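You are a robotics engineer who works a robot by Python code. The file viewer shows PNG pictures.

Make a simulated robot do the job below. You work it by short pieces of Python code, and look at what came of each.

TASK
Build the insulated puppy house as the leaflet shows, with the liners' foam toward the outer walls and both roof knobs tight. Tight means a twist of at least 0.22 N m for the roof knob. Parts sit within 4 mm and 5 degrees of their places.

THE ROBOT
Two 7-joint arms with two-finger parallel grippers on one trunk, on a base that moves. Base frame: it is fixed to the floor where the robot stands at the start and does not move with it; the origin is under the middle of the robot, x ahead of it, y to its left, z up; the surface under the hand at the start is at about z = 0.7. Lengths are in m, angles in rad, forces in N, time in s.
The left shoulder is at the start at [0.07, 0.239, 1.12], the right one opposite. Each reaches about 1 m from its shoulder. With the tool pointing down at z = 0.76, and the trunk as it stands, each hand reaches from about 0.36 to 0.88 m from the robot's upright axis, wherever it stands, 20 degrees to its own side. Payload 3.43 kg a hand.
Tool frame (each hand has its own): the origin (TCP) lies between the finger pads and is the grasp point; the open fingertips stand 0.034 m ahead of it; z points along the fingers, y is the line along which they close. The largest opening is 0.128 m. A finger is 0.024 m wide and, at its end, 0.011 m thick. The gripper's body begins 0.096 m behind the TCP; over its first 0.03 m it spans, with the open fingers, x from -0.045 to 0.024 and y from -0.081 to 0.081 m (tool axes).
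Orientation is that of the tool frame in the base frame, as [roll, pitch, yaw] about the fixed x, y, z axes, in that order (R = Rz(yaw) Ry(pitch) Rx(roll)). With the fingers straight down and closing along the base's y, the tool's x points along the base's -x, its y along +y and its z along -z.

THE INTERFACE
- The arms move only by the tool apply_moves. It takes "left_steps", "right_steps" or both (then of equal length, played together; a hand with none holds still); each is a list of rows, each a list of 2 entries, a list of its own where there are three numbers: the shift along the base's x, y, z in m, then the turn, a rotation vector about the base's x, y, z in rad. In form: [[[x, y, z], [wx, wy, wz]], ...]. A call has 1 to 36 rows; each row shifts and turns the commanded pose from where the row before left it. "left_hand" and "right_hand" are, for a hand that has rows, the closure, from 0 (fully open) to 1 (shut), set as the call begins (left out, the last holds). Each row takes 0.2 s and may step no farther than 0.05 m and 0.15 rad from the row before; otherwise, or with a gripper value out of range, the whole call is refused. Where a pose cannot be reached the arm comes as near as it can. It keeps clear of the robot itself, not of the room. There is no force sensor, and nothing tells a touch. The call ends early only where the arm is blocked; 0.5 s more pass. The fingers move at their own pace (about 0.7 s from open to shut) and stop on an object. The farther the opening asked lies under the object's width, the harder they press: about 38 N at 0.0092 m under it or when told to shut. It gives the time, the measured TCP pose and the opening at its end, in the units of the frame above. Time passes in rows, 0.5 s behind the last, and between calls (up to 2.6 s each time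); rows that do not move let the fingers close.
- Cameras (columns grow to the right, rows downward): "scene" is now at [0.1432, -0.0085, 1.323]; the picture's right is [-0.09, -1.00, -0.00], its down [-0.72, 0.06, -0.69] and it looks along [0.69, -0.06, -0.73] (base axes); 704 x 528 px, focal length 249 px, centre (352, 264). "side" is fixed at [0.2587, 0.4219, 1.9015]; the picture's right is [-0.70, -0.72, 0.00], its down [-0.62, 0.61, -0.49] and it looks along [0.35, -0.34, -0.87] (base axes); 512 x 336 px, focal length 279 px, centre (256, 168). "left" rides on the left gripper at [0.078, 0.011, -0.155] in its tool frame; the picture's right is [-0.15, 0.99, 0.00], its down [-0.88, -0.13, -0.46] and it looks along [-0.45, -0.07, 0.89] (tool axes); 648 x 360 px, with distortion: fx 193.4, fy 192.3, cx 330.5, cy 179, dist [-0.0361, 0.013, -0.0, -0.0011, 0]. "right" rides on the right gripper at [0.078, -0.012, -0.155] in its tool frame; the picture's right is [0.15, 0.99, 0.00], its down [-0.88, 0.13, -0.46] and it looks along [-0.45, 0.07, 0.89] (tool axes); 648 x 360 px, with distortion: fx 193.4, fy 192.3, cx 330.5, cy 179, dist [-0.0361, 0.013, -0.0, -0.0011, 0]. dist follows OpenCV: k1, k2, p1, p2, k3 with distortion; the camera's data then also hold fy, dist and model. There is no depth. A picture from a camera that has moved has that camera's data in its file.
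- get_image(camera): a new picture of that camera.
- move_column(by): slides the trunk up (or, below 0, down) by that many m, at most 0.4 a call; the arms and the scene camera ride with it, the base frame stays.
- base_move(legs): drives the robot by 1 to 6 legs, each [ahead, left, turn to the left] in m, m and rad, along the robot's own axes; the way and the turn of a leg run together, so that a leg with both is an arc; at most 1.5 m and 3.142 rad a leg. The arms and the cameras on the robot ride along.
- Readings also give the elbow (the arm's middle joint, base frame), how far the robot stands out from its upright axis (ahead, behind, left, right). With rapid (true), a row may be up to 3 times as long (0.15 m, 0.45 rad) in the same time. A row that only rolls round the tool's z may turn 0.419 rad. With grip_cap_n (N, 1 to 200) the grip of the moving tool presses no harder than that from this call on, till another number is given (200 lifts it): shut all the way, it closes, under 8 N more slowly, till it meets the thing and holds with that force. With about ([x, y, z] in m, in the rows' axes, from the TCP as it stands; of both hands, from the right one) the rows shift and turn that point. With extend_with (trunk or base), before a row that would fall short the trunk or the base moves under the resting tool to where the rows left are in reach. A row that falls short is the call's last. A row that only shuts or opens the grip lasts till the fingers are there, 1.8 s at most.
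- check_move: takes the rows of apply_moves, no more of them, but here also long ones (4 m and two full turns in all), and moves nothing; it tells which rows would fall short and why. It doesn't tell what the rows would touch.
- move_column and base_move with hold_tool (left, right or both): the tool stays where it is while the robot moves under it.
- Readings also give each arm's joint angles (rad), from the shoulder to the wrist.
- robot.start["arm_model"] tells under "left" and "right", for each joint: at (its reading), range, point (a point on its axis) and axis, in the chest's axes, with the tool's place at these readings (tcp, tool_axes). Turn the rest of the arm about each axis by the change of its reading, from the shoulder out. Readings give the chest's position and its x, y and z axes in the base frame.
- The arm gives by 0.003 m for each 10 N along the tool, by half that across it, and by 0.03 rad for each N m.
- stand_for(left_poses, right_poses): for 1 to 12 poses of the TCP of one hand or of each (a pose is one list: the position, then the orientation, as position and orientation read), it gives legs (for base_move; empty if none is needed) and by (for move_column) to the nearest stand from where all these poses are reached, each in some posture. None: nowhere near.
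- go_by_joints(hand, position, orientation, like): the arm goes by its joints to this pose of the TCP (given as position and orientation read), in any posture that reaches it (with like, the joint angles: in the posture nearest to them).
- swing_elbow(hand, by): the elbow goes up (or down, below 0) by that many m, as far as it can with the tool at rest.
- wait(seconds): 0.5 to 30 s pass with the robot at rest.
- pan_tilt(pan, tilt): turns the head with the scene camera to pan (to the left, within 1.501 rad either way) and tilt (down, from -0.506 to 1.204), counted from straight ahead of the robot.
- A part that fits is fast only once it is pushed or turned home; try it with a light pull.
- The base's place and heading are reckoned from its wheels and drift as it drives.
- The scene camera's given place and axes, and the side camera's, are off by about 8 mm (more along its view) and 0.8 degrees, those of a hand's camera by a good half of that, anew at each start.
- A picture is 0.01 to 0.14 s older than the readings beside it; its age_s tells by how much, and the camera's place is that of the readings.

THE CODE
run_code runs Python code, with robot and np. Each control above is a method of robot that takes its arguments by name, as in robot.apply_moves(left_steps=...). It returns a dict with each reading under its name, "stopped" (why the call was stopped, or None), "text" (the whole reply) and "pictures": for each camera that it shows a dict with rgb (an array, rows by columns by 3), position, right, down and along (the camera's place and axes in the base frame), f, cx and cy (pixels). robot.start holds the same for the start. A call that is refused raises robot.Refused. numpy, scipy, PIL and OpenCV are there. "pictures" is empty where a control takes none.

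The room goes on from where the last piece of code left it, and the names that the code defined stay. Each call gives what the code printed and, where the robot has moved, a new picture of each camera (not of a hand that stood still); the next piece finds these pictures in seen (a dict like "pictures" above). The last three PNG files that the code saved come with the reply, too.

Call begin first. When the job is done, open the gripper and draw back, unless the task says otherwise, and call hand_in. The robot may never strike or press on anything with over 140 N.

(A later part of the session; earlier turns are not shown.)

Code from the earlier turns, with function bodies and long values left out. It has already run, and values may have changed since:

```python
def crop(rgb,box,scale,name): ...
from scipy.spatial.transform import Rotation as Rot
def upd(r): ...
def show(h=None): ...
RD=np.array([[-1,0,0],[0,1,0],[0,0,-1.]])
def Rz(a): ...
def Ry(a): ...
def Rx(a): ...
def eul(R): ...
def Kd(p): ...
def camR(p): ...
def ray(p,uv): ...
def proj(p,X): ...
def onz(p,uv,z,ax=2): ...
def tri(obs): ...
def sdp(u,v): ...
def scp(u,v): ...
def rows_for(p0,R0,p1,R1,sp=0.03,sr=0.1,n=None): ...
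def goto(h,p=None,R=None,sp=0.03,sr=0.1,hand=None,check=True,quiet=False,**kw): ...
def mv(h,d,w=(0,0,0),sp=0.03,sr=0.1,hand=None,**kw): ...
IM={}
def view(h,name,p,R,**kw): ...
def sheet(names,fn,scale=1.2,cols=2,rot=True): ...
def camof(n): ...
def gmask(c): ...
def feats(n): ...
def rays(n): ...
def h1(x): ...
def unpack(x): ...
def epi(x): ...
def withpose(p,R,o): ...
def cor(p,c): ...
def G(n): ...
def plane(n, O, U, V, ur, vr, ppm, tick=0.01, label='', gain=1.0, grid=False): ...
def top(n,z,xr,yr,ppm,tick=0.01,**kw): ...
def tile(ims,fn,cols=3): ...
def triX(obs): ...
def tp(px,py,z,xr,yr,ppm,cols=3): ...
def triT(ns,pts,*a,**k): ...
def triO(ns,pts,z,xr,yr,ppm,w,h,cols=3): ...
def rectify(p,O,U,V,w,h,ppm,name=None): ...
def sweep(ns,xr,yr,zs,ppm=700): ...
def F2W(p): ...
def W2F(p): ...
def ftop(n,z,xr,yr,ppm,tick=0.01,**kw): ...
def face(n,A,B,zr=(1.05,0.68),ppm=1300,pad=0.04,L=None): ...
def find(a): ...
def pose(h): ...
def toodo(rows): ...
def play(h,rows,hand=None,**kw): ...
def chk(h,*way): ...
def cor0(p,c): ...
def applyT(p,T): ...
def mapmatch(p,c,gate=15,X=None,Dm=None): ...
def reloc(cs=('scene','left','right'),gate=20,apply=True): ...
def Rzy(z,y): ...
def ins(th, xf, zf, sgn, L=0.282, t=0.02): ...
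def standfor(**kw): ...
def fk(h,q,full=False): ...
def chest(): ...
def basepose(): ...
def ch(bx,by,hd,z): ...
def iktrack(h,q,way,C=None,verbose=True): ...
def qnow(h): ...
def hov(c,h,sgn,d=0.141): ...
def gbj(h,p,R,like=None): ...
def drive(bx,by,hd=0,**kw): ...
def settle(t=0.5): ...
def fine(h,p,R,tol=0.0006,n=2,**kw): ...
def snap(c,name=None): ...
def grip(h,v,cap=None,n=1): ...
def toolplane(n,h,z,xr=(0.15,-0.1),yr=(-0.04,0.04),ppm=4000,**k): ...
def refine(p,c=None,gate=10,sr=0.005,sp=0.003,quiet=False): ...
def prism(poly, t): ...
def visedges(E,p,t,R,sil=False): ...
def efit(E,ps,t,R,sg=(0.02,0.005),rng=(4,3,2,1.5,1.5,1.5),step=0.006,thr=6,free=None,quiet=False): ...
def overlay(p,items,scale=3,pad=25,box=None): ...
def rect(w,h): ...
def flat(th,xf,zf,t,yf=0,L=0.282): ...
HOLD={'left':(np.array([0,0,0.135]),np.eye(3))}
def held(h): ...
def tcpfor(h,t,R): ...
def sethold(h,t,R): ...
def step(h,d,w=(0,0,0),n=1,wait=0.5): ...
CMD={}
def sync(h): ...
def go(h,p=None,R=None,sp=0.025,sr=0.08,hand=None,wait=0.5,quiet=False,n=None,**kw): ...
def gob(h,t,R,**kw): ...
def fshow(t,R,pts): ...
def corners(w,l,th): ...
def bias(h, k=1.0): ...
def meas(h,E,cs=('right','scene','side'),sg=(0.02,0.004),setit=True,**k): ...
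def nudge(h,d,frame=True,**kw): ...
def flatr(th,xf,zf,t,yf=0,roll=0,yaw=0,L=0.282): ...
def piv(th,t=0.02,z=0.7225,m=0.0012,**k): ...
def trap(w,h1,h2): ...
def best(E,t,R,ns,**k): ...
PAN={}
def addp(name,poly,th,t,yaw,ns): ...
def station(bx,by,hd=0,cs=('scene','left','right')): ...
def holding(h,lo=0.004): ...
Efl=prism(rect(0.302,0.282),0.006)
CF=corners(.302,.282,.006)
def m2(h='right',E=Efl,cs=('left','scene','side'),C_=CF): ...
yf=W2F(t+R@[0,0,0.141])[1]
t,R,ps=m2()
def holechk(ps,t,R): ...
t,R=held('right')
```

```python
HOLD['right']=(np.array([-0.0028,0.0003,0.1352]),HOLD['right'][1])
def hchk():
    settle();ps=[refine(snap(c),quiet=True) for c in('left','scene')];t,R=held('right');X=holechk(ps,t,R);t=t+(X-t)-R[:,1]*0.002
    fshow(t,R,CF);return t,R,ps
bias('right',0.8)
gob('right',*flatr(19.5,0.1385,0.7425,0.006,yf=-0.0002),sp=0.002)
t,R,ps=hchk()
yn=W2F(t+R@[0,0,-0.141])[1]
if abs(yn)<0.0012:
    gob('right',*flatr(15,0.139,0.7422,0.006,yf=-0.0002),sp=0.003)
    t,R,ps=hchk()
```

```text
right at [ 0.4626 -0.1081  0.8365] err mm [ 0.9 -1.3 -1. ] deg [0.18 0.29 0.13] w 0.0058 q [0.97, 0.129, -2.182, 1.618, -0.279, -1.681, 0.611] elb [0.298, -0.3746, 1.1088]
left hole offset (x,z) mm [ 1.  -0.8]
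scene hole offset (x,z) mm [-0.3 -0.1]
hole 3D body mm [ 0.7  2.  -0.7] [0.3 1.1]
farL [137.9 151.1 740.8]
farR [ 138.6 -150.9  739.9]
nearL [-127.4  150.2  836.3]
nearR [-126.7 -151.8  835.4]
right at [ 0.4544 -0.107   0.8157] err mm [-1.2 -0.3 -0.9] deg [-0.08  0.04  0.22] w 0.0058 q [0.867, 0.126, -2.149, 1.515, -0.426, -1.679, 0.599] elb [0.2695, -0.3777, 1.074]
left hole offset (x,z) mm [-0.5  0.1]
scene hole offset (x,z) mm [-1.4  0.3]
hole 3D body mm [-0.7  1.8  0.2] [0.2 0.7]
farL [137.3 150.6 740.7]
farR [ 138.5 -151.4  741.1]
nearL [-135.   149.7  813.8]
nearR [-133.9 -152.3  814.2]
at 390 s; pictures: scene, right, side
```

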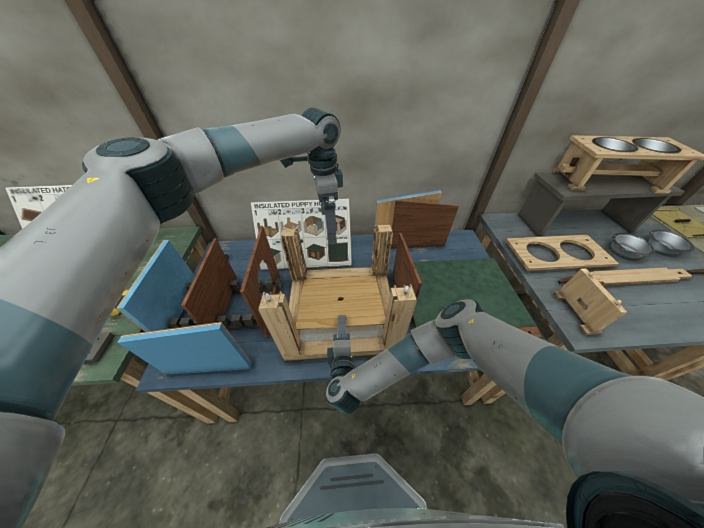

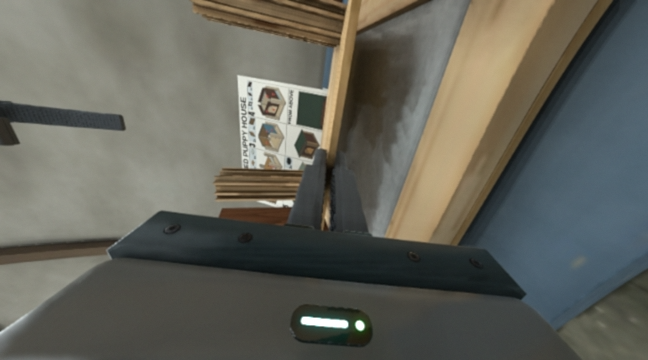

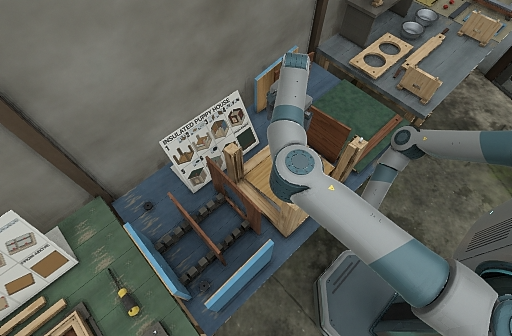

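```python
settle(); show(); holding('right')
gob('right',*flatr(11,0.1400,0.7422,0.006,yf=0.0003),sp=0.003)
gob('right',*flatr(7,0.1408,0.7422,0.006,yf=0.0003),sp=0.003)
t,R,ps=hchk()
p,Rt=pose('right')
fshow(p,Rt,dict(tip=[0,0.014,0.034],step=[0,0.020,-0.012],sillout=[0,0.020,-0.056],body=[0,0.072,-0.096]))
```

```text
left [0.6214, -0.0941, 1.1298] [3.136, -0.002, 1.682] w 0.128 q [1.611, 0.148, -1.641, 1.086, 1.625, -1.531, -0.508] elb [0.3898, 0.1621, 1.3784]
right [0.4545, -0.1115, 0.8157] [-1.831, -0.008, -1.605] w 0.0058 q [0.869, 0.126, -2.149, 1.515, -0.426, -1.679, 0.599] elb [0.2695, -0.3777, 1.074]
t 390.9 base [-0.1127, -0.1038, -0.016] chest [-0.1022, -0.1037, 1.3632]
right at [ 0.4512 -0.1058  0.7984] err mm [-0.8  0.3  0.5] deg [-0.27  0.03  0.07] w 0.0058 q [0.787, 0.11, -2.126, 1.396, -0.543, -1.662, 0.614] elb [0.2482, -0.3681, 1.0495]
right at [ 0.4489 -0.1063  0.777 ] err mm [-0.7 -0.3 -1.9] deg [-0.    0.07  0.15] w 0.0058 q [0.735, 0.077, -2.145, 1.262, -0.613, -1.656, 0.681] elb [0.2307, -0.352, 1.0331]
left hole offset (x,z) mm [-0.4 -0.5]
scene hole offset (x,z) mm [-0.2  1.1]
hole 3D body mm [-0.1  3.9 -0.6] [0.  0.2]
farL [139.3 151.6 742. ]
farR [ 140.2 -150.4  742. ]
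nearL [-140.5  150.8  776.7]
nearR [-139.7 -151.2  776.7]
tip [-101.5   -2.2  759. ]
step [-147.9   -2.1  758.6]
sillout [-191.6   -1.9  763.9]
body [-237.6   -2.1  717.1]
at 396 s; pictures: scene, right, side
```

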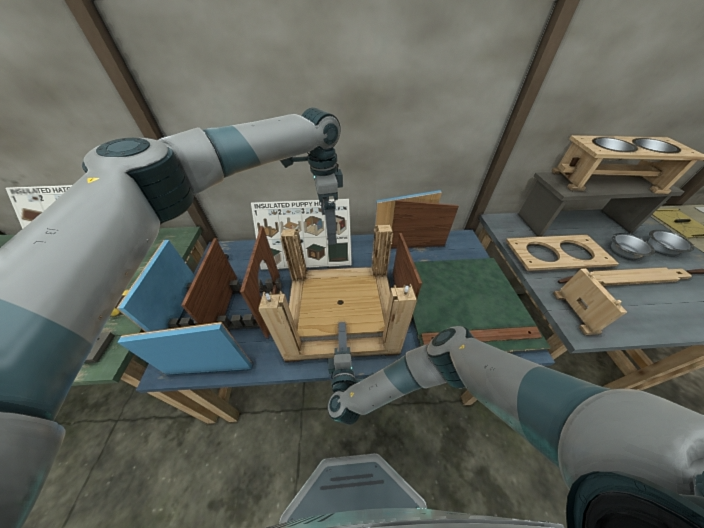

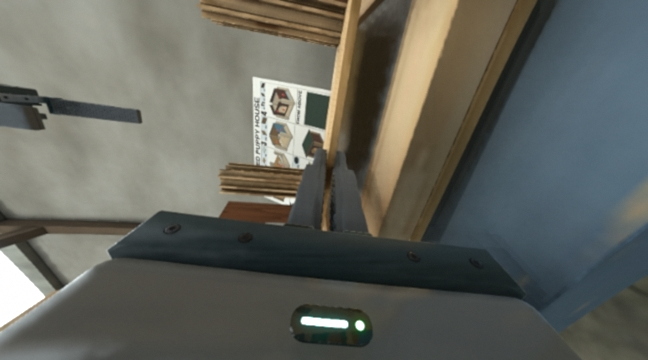

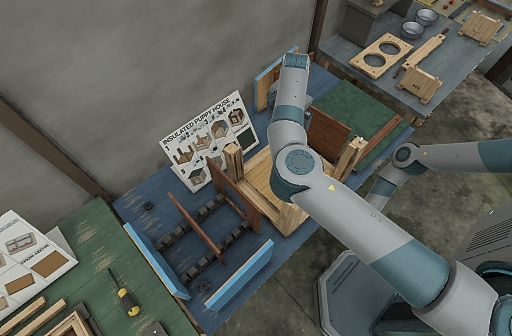

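```python
grip('right',0.845,n=2)
p,Rt=CMD['right']
go('right',p-0.025*Rt[:,2],sp=0.004)
go('right',p-0.065*Rt[:,2],sp=0.004)
ps=[refine(snap('left')),refine(snap('scene')),refine(snap('right'))]
t,R=flat(0,0.141,0.7405,0.006)
X=holechk(ps[:2],t,R)
tile([ftop(p,0.7465,(-0.21,0.21),(-0.22,0.22),2000,tick=0.02) for p in ps[:2]],'a.png',2)
crop(ps[2]['rgb'],(250,0,500,250),4,'b.png')
```

```text
right width 0.02 [ 0.4498 -0.1071  0.7779]
right at [ 0.427  -0.1071  0.7811] err mm [ 2.2 -1.9 -0.7] deg [-0.    0.13  0.15] w 0.02 q [0.691, 0.103, -2.1, 1.319, -0.677, -1.684, 0.627] elb [0.2174, -0.3654, 1.0258]
right at [ 0.384  -0.1054  0.786 ] err mm [-1.1 -1.5 -0.6] deg [-0.    0.13  0.15] w 0.02 q [0.623, 0.131, -2.059, 1.4, -0.764, -1.74, 0.555] elb [0.1949, -0.3755, 1.0097]
refine left inl 127 / 177 rot [ 0.04 -0.08  0.01] pos [ 0.1  1.7 -1.7]
refine scene inl 128 / 148 rot [-0.02 -0.   -0.01] pos [-0.5  0.5 -0.2]
refine right inl 32 / 48 rot [0.12 0.05 0.1 ] pos [ 1.6 -2.6  0.1]
left hole offset (x,z) mm [-0.1 -0.8]
scene hole offset (x,z) mm [-0.5  5.3]
hole 3D body mm [ 0.8  9.3 -0.1] [0.5 1.5]
at 402 s; pictures: scene, right, side, a.png, b.png
```

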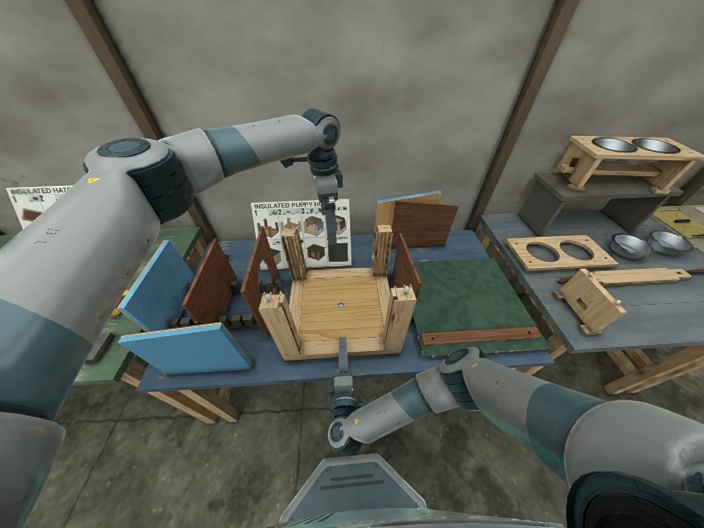

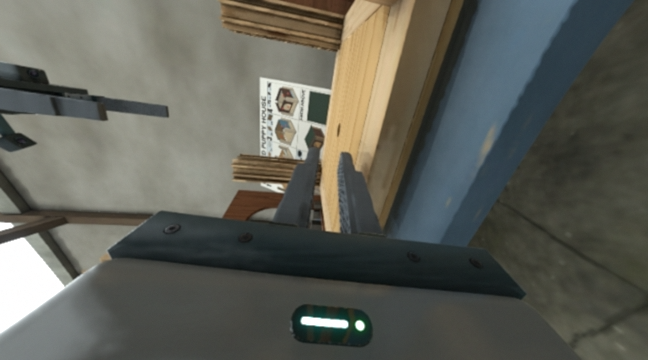

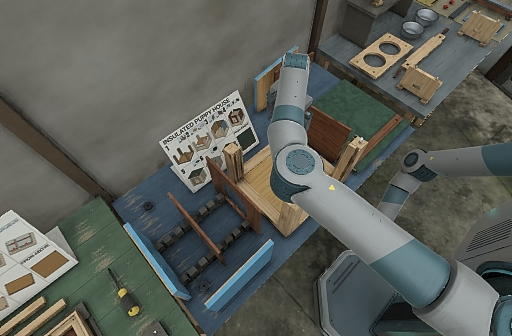

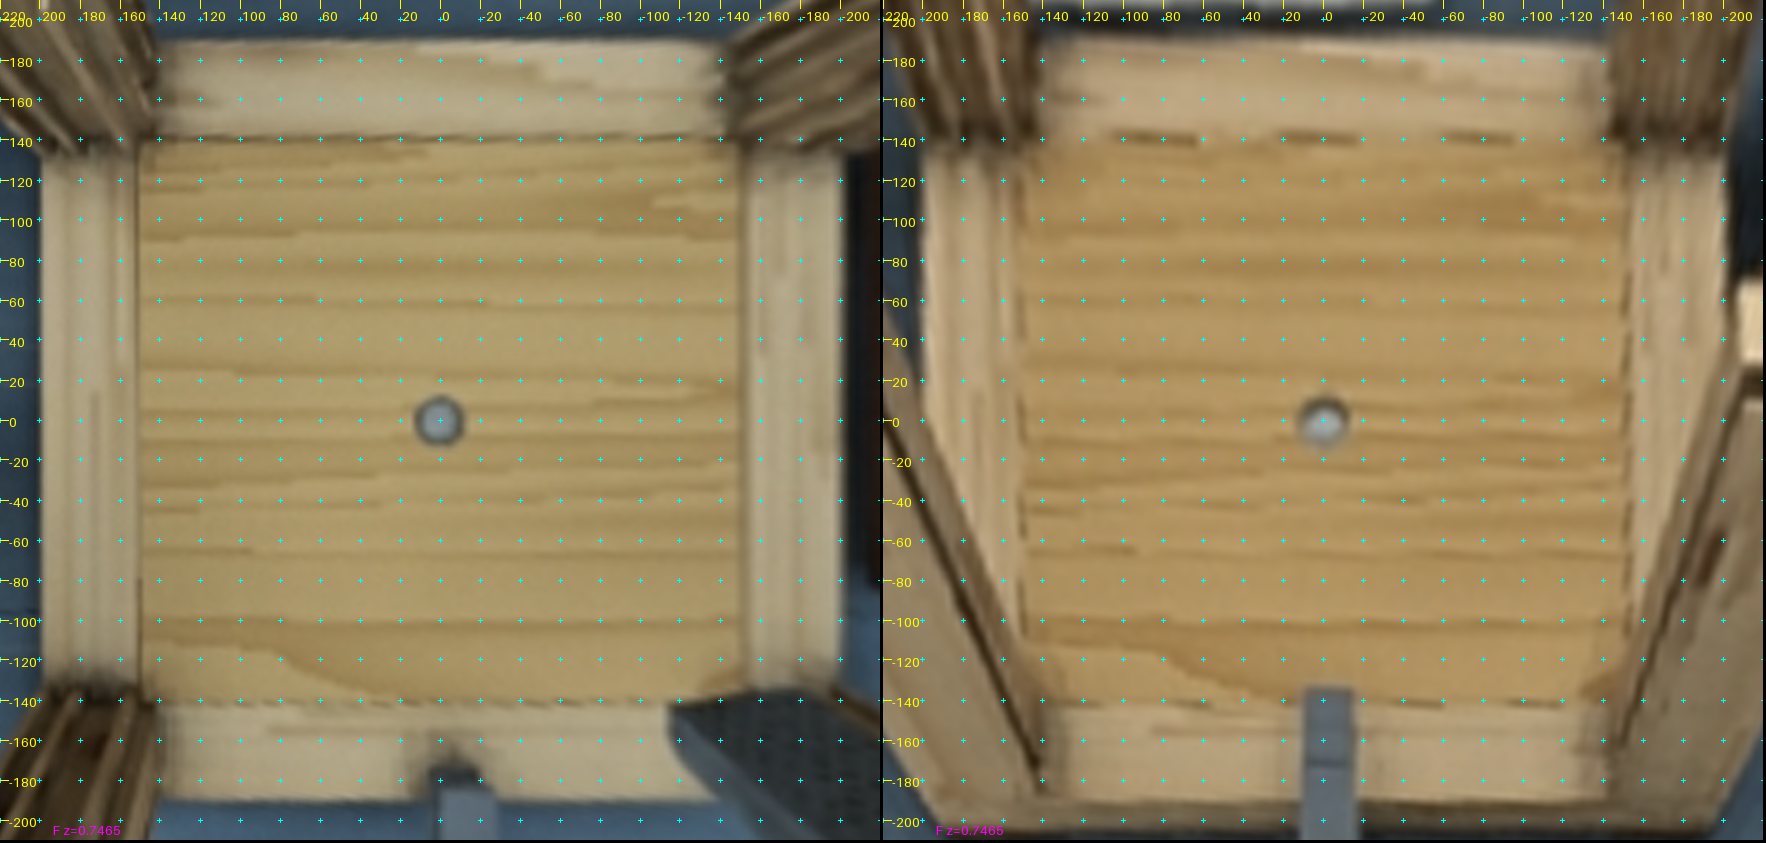

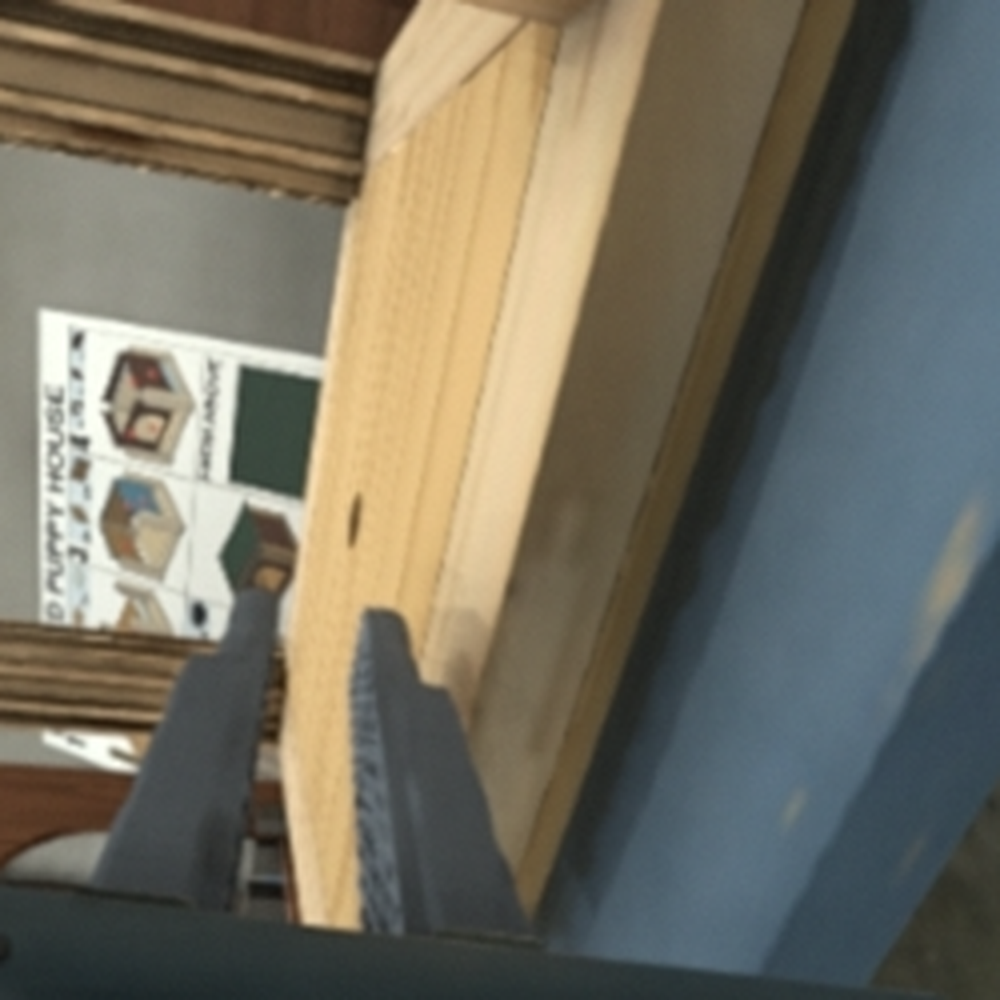

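```python
go('left',[0.55,0.30,1.25],Rz(-45)@RD,quiet=True,wait=0)
Rh=CMD['right'][1]
W=[[0.27,-0.15,0.82],Rh,[0.26,-0.50,0.80],Rh,[0.25,-0.50,0.705],Rzy([1,0,-0.05],[0,0,-1])]
iktrack('right',qnow('right'),list(zip(W[::2],W[1::2])))
chk('right',*W)
```

```text
right [ 0.27 -0.15  0.82] err 0.000 q [ 0.56  0.24 -2.17  1.7  -0.9  -1.99  0.46] elbow [ 0.16 -0.42  1.  ] wrist [ 0.04 -0.14  0.85]
right [ 0.26 -0.5   0.8 ] err 0.000 q [ 0.65  0.85 -2.38  1.68 -1.09 -1.8   1.  ] elbow [ 0.12 -0.65  1.11] wrist [ 0.03 -0.49  0.83]
right [ 0.25  -0.5    0.705] err 0.000 q [ 0.45  0.65 -2.32  1.2  -1.05 -1.79  1.24] elbow [ 0.09 -0.58  1.04] wrist [ 0.01 -0.5   0.72]
right 7 rows: every row is in reach
at 407 s; pictures: scene, left, side
```

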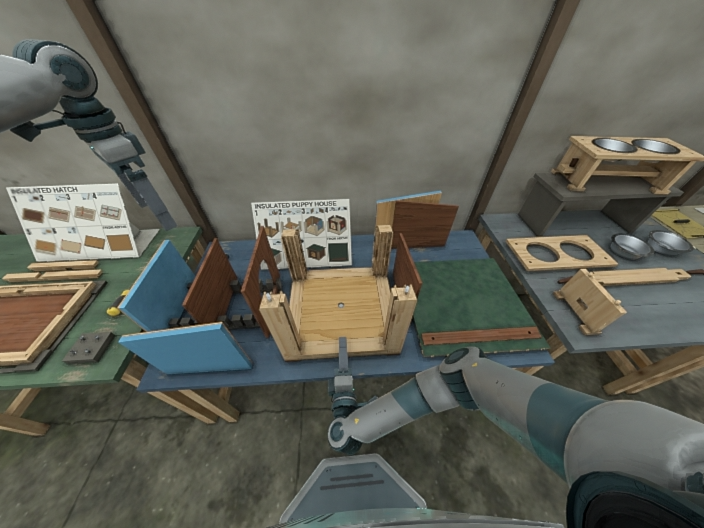

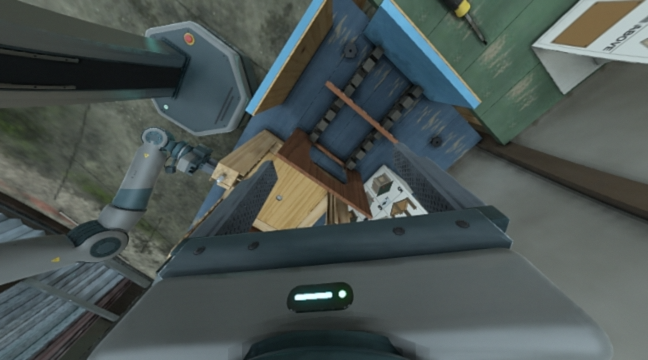

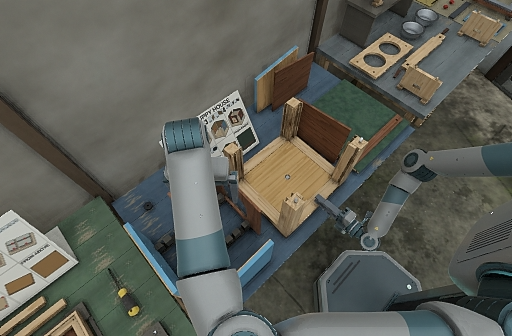

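```python
go('right',[0.30,-0.13,0.82],Rh,wait=0,quiet=True)
go('right',[0.28,-0.50,0.80],Rh,hand=0.0,quiet=True)
snap('right','ro1')
go('right',[0.245,-0.50,0.79],Rh,quiet=True)
go('right',[0.245,-0.50,0.695],Rzy([1,0,-0.05],[0,0,-1]),sp=0.015)
snap('right','ro2')
IM['ro1']=refine(IM['ro1']);IM['ro2']=refine(IM['ro2'])
tile([plane(n,[0.36,0,0],[0,1,0],[0,0,1],(-0.30,-0.80),(0.78,0.68),3500,0.02,gain=1.3) for n in('ro1','ro2')],'a.png',1)
tile([top(n,0.726,(0.32,0.86),(-0.88,-0.34),1600,tick=0.02) for n in('right1','r2')],'b.png',2)
```

```text
right at [ 0.2451 -0.5008  0.6937] err mm [ 0.1 -0.8 -1.3] deg [-0.23 -0.1  -0.05] w 0.1278 q [0.248, 0.696, -1.934, 1.121, -1.3, -1.621, 1.19] elb [0.0242, -0.5938, 1.0317]
refine: few 2
refine: few 0
at 418 s; pictures: scene, right, side, a.png, b.png
```

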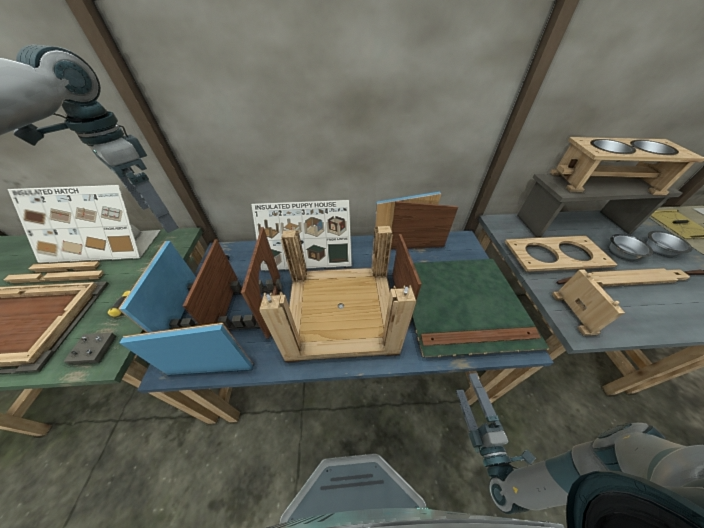

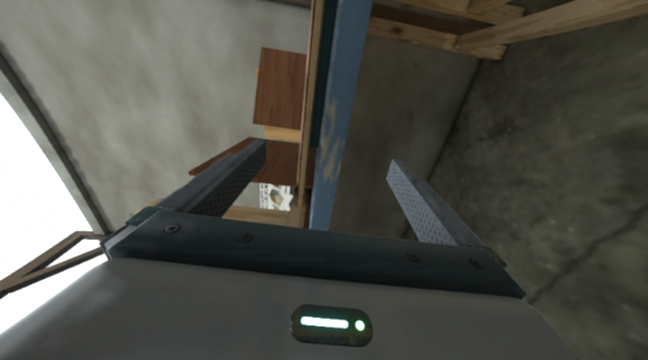

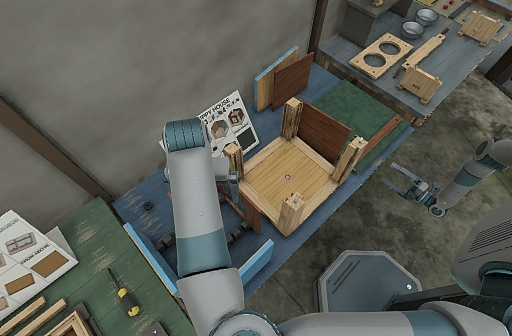

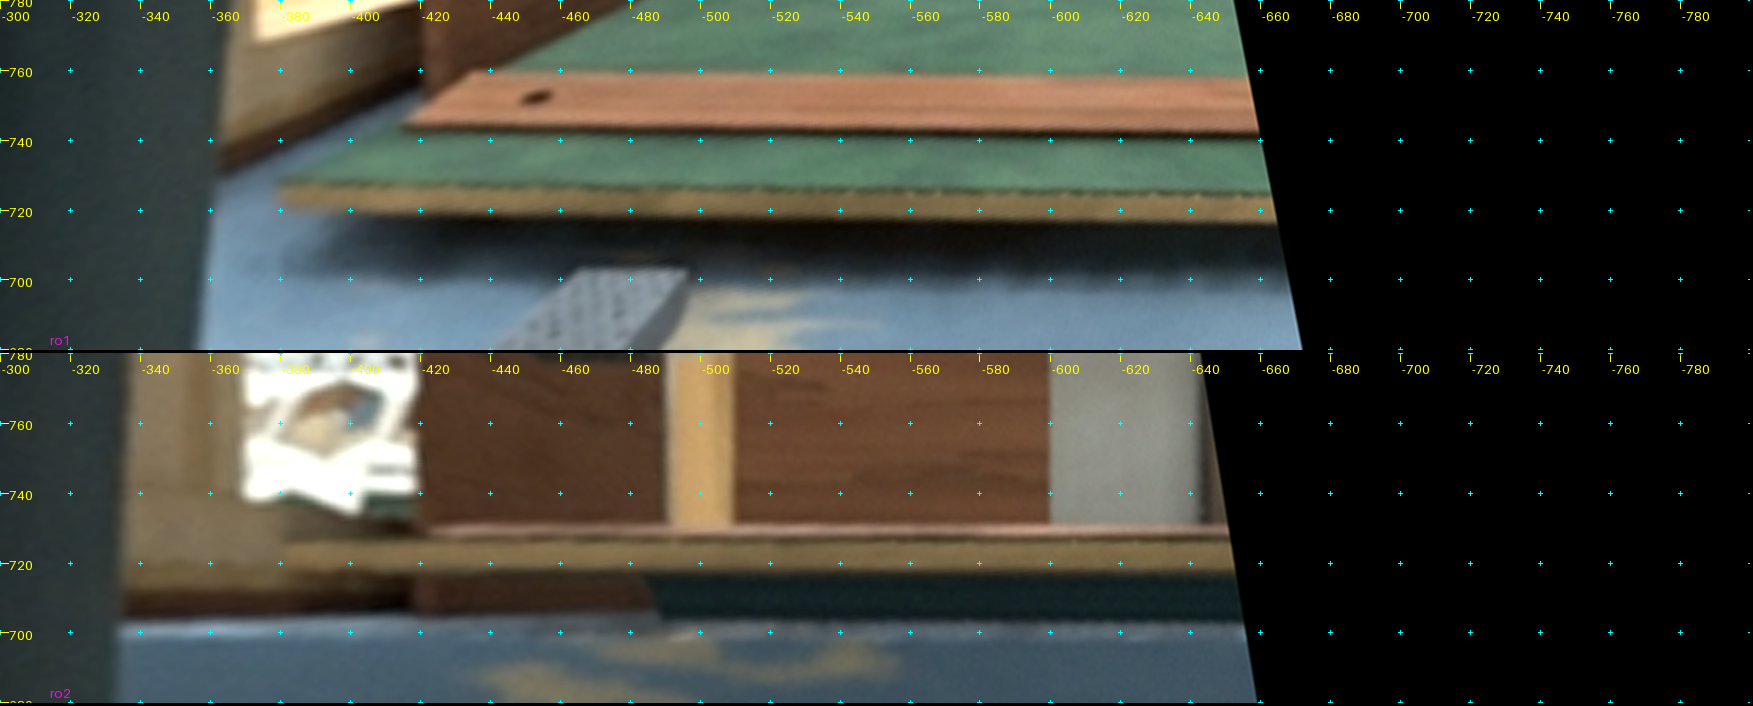

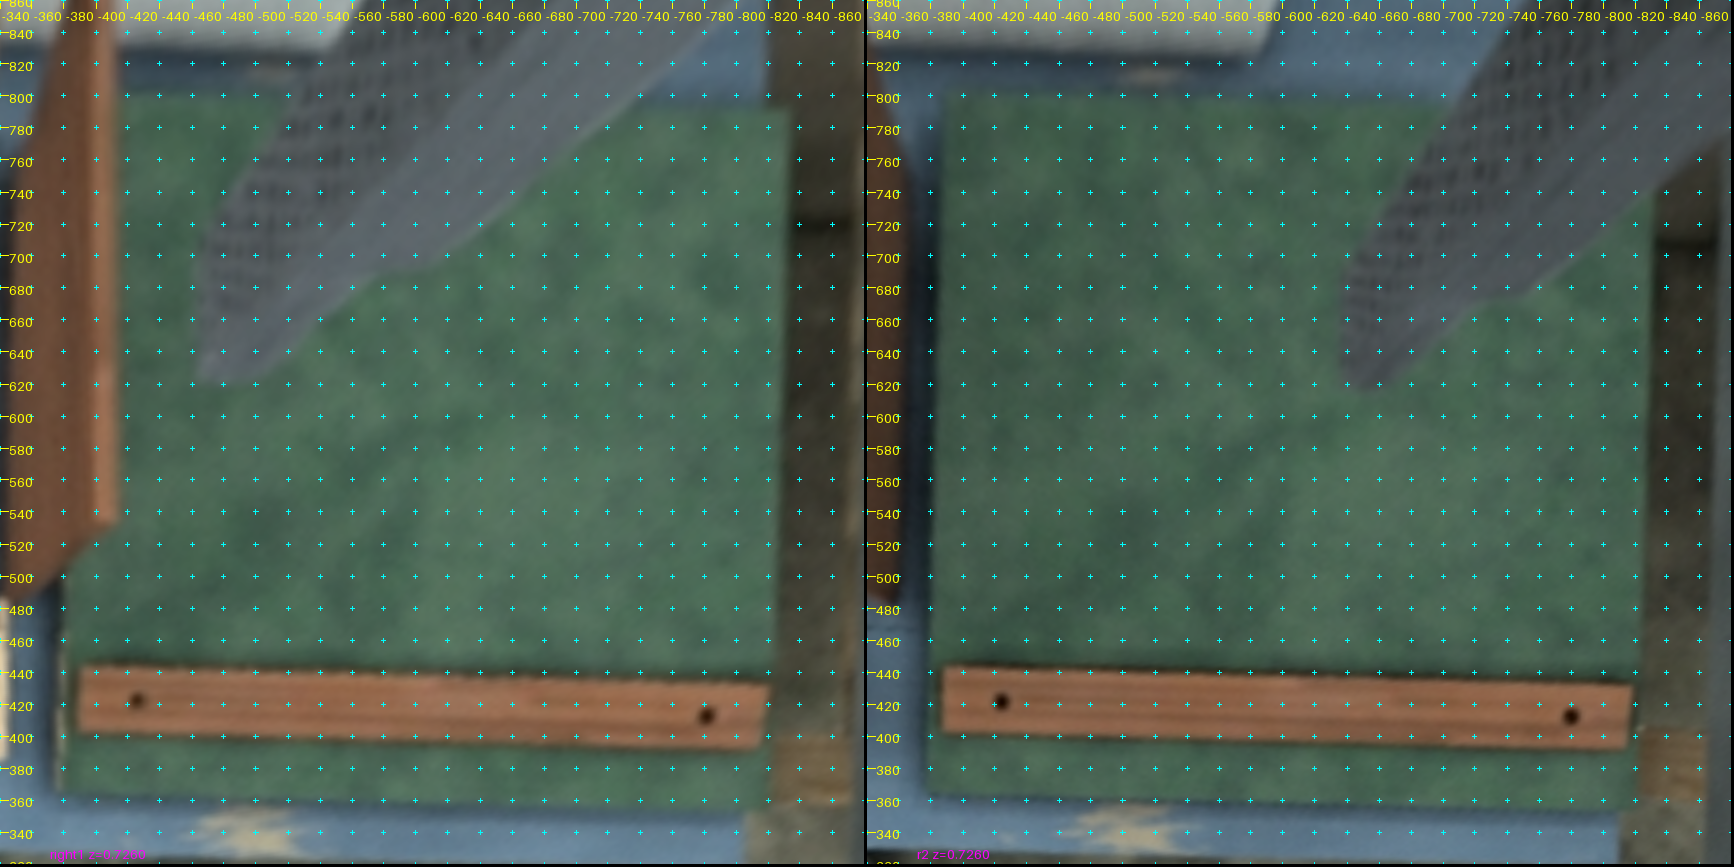

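```python
go('right',[0.245,-0.50,0.80],Rh,wait=0,quiet=True)
go('right',[0.32,-0.52,0.98],Ry(-65)@Rz(90)@RD,wait=0,quiet=True)
go('right',[0.45,-0.50,1.25],Ry(-35)@Rz(90)@RD,wait=0,quiet=True)
go('right',[0.52,-0.45,1.28],Rz(45)@RD)
def fitdims(name,w,h1,h2,th,t,yaw,ns,flat_=False):
    # body x points to the tall end (h2)
    E=prism(trap(w,h1,h2),th);print(name);t,R=best(E,t,Rz(yaw)@RD,ns);PAN[name]=dict(E=E,t=t,R=R,w=w,h1=h1,h2=h2,th=th)
    return [overlay(IM[n],[(E,t,R)],3)[:600,:640] for n in ns[:3]]
ims=fitdims('linerL',0.282,0.2335,0.2730,0.02,[0.3965,0.347,0.70],88.5,['sc0','l5','scene1','l13','l17','l9','l6','l8','side1'])
ims+=fitdims('linerB',0.302,0.2335,0.2335,0.02,[0.648,0.530,0.712],-1.5,['l6','l7','sc0','l4','l5','l8','scene1','side1'])
ims+=fitdims('linerR',0.282,0.2335,0.2730,0.02,[0.986,-0.442,0.70],88.5,['rf1','l3','rf4','r4','l2','l15','r8','side1'])
tile(ims,'a.png',3)
```

```text
right at [ 0.5214 -0.4515  1.2819] err mm [ 1.4 -1.5  1.9] deg [ 0.26 -0.31  0.08] w 0.1278 q [1.752, 0.862, -1.442, 1.595, 1.696, -1.826, -0.038] elb [0.2507, -0.6546, 1.4263]
linerL
efit n [252, 184, 244, 231, 123, 119, 122, 126, 148] med px 0.18 change (body axes) deg [-0.14 -0.04 -0.  ] mm [-2.  -0.5 -2.8] sd [0.03 0.08 0.03] [0.2 0.1 0.2]
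[0.397  0.349  0.7028] yaw/lean [ 0.14 -0.04 88.5 ]
linerB
efit n [127, 170, 158, 112, 177, 106, 220, 157] med px 0.18 change (body axes) deg [-0.11  0.16 -0.02] mm [-0.5  1.1  0.6] sd [0.05 0.09 0.05] [0.3 0.2 0.2]
[0.6485 0.5311 0.7114] yaw/lean [ 0.11  0.16 -1.48]
linerR
efit n [110, 143, 204, 86, 215, 138, 89, 200] med px 0.24 change (body axes) deg [ 0.23 -0.04 -0.38] mm [-4.4  2.2 -4.5] sd [0.09 0.11 0.06] [0.4 0.3 0.3]
[ 0.9839 -0.4376  0.7045] yaw/lean [-0.23 -0.04 88.88]
at 429 s; pictures: scene, right, side, a.png
```

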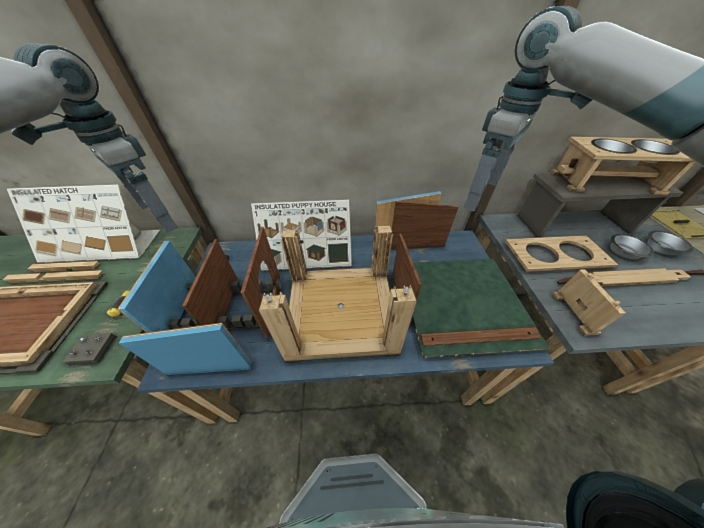

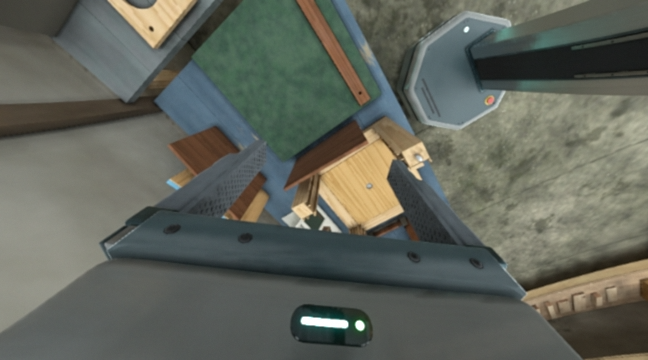

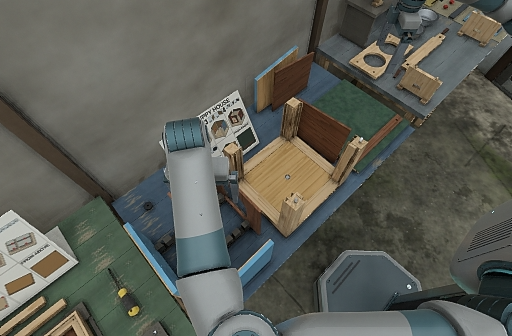

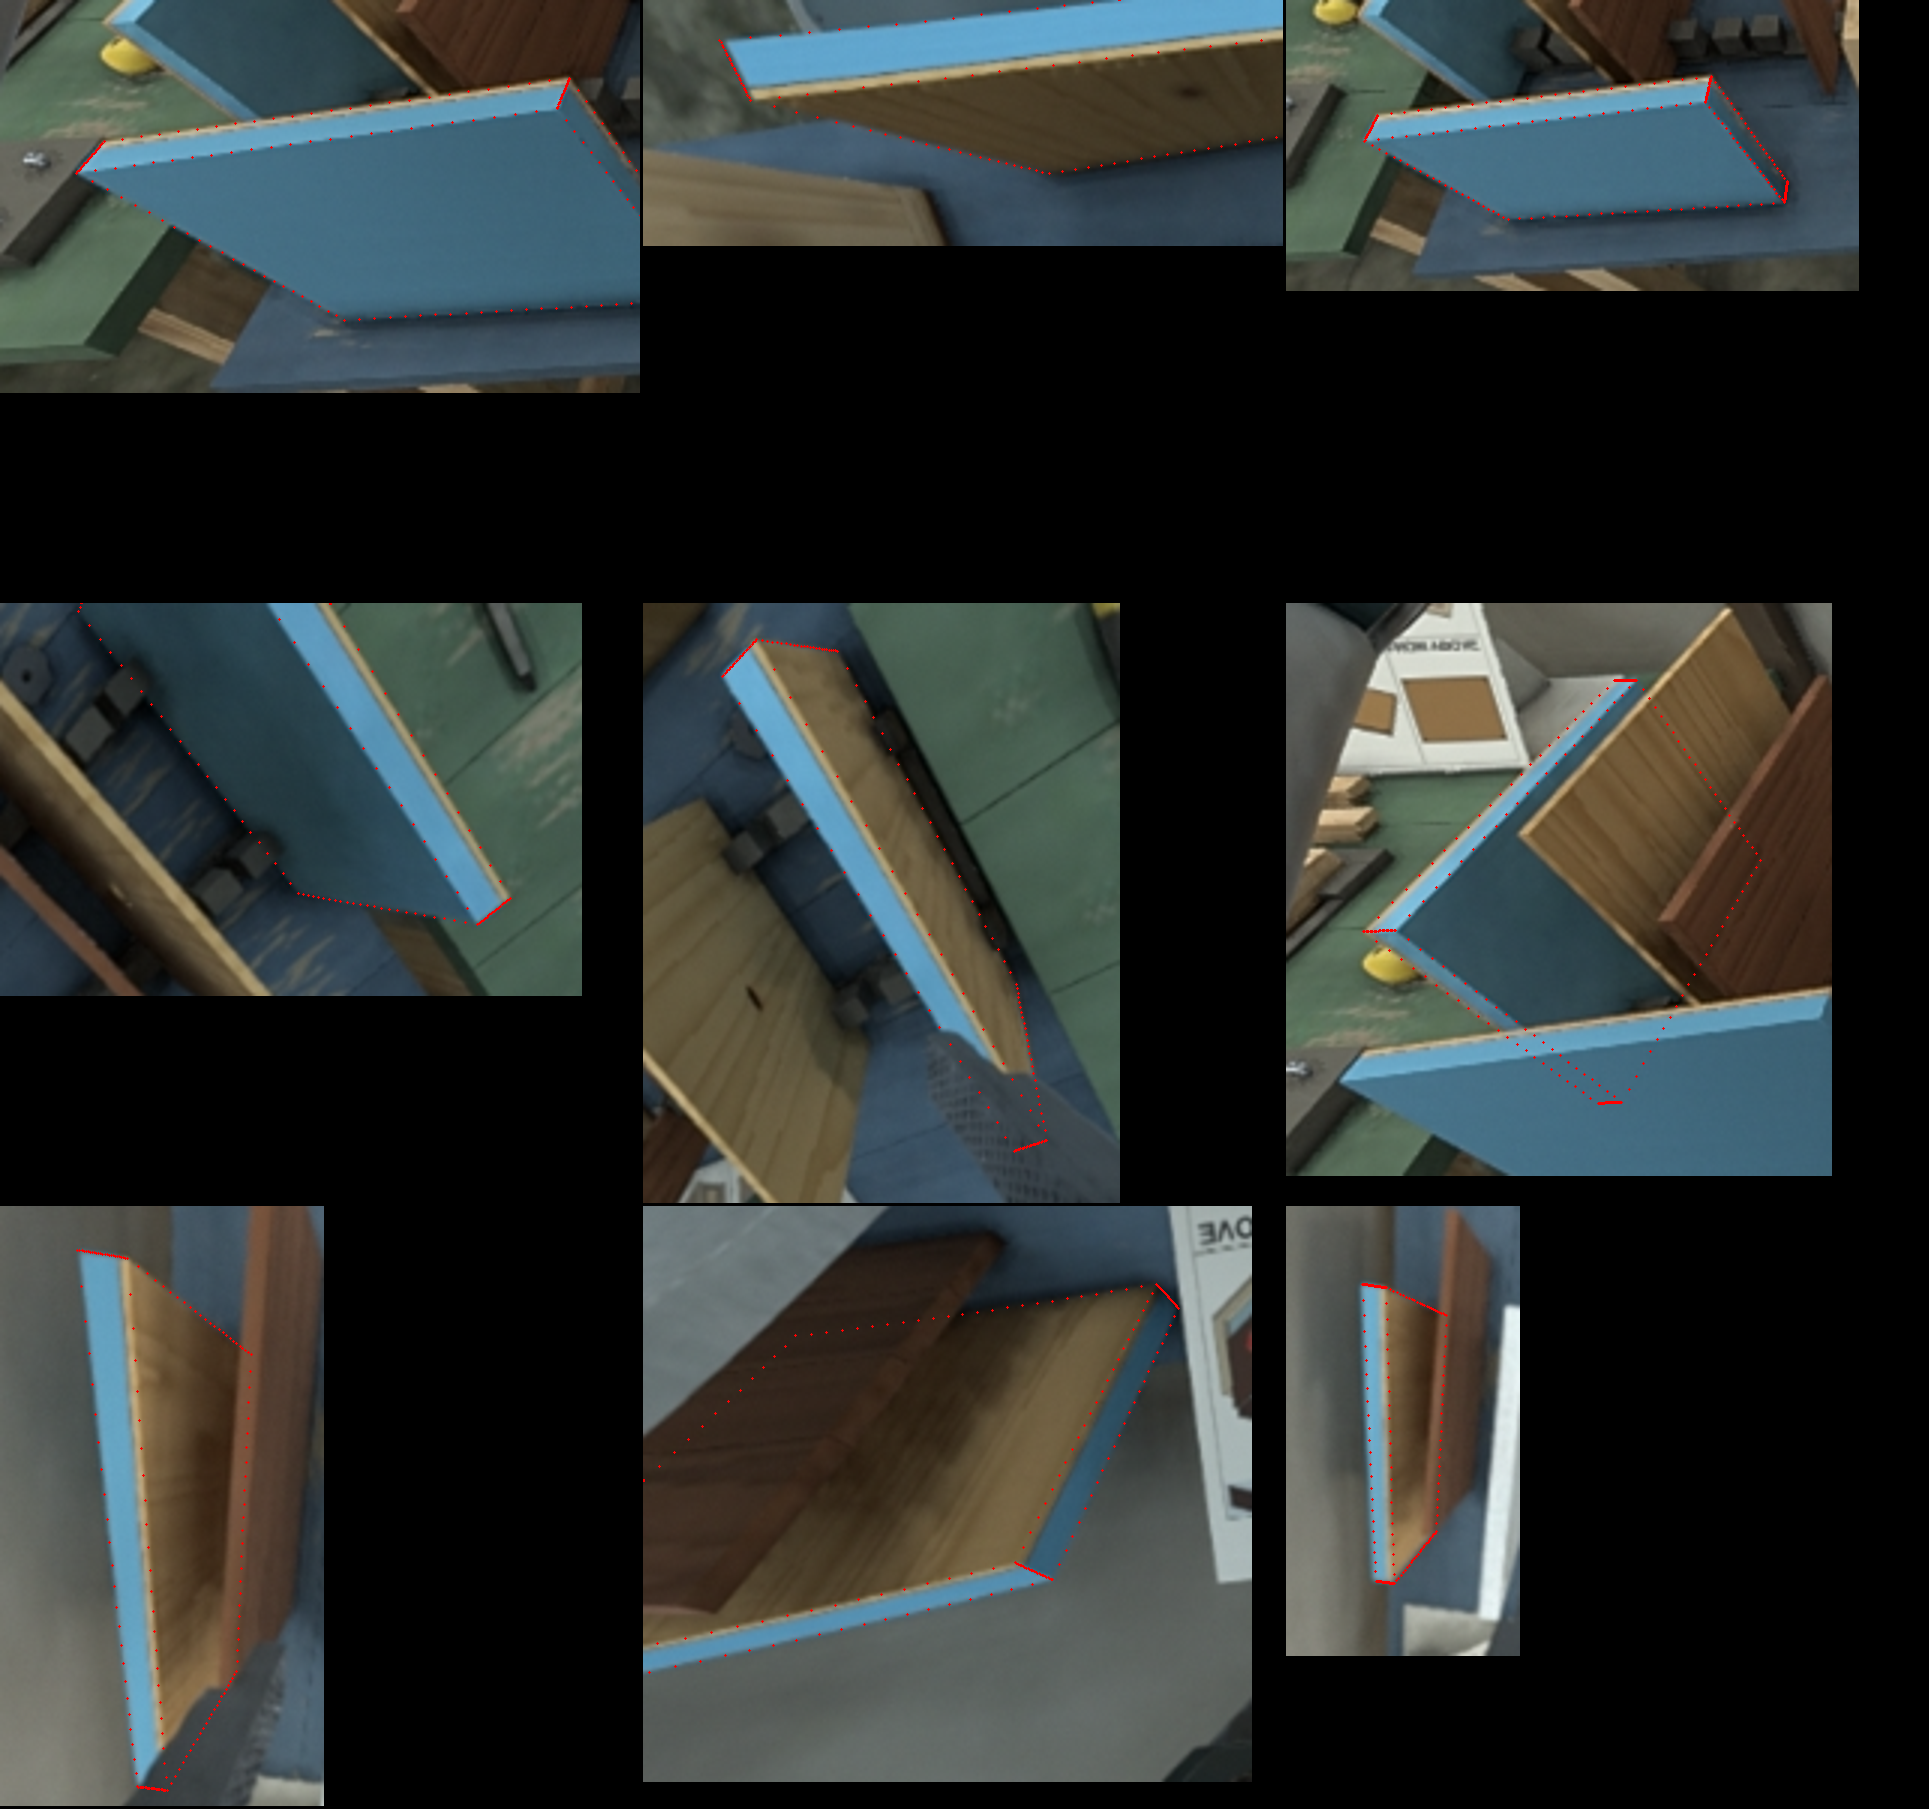

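```python
def setdims(name,**k):
    P_=PAN[name];P_.update(k);P_['E']=prism(trap(P_['w'],P_['h1'],P_['h2']),P_['th'])
for n in('linerL','linerR'): setdims(n,h1=0.2362,h2=0.2758); PAN[n]['t'][2]=0.700
setdims('linerB',h1=0.235,h2=0.235); PAN['linerB']['t'][2]=0.710
def topof(P_,xg=0): return P_['t']+P_['R']@[xg,0,-((P_['h1']+P_['h2'])/2+xg*(P_['h2']-P_['h1'])/P_['w'])]
def hover(h,name,flip=False,up=0.10,opening=0.05,xg=0.003,**kw):
    P_=PAN[name];Rt=P_['R']@(np.diag([-1.,-1,1]) if flip else np.eye(3));tp_=topof(P_,xg)
    go(h,tp_-(up+0.01)*Rt[:,2],Rt,hand=1-opening/0.128,quiet=True,**kw);bias(h,0.8);go(h,tp_-up*Rt[:,2],Rt)
    p=snap(h); sl=(P_['h2']-P_['h1'])/P_['w']
    U=P_['R']@np.array([1,0,-sl]);U/=np.linalg.norm(U)
    tile([plane(p,topof(P_),U,P_['R'][:,1],(-0.17,0.17),(-0.035,0.035),5000,0.01)],'a.png',1)
    return p
P_=PAN['linerL']
chk('left',[0.42,0.35,1.2],Rz(20)@RD,topof(P_)+[0,0,0.1],P_['R'],topof(P_),P_['R'],topof(P_)+[0,0,0.36],P_['R'],[0.587,0.06,1.31],RD,[0.587,0.06,0.97],RD)
go('left',[0.44,0.35,1.22],Rz(20)@RD,quiet=True,wait=0,sr=0.12)
hover('left','linerL',sr=0.12);
```

```text
left 24 rows: every row is in reach
left at [0.3971 0.3452 1.0566] err mm [-0.7 -0.5  0.2] deg [-0.03  0.24 -0.1 ] w 0.0499 q [1.62, 1.264, -1.84, 1.96, 1.501, -1.363, 2.251] elb [0.1305, 0.5329, 1.3691]
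at 436 s; pictures: scene, left, side, a.png
```

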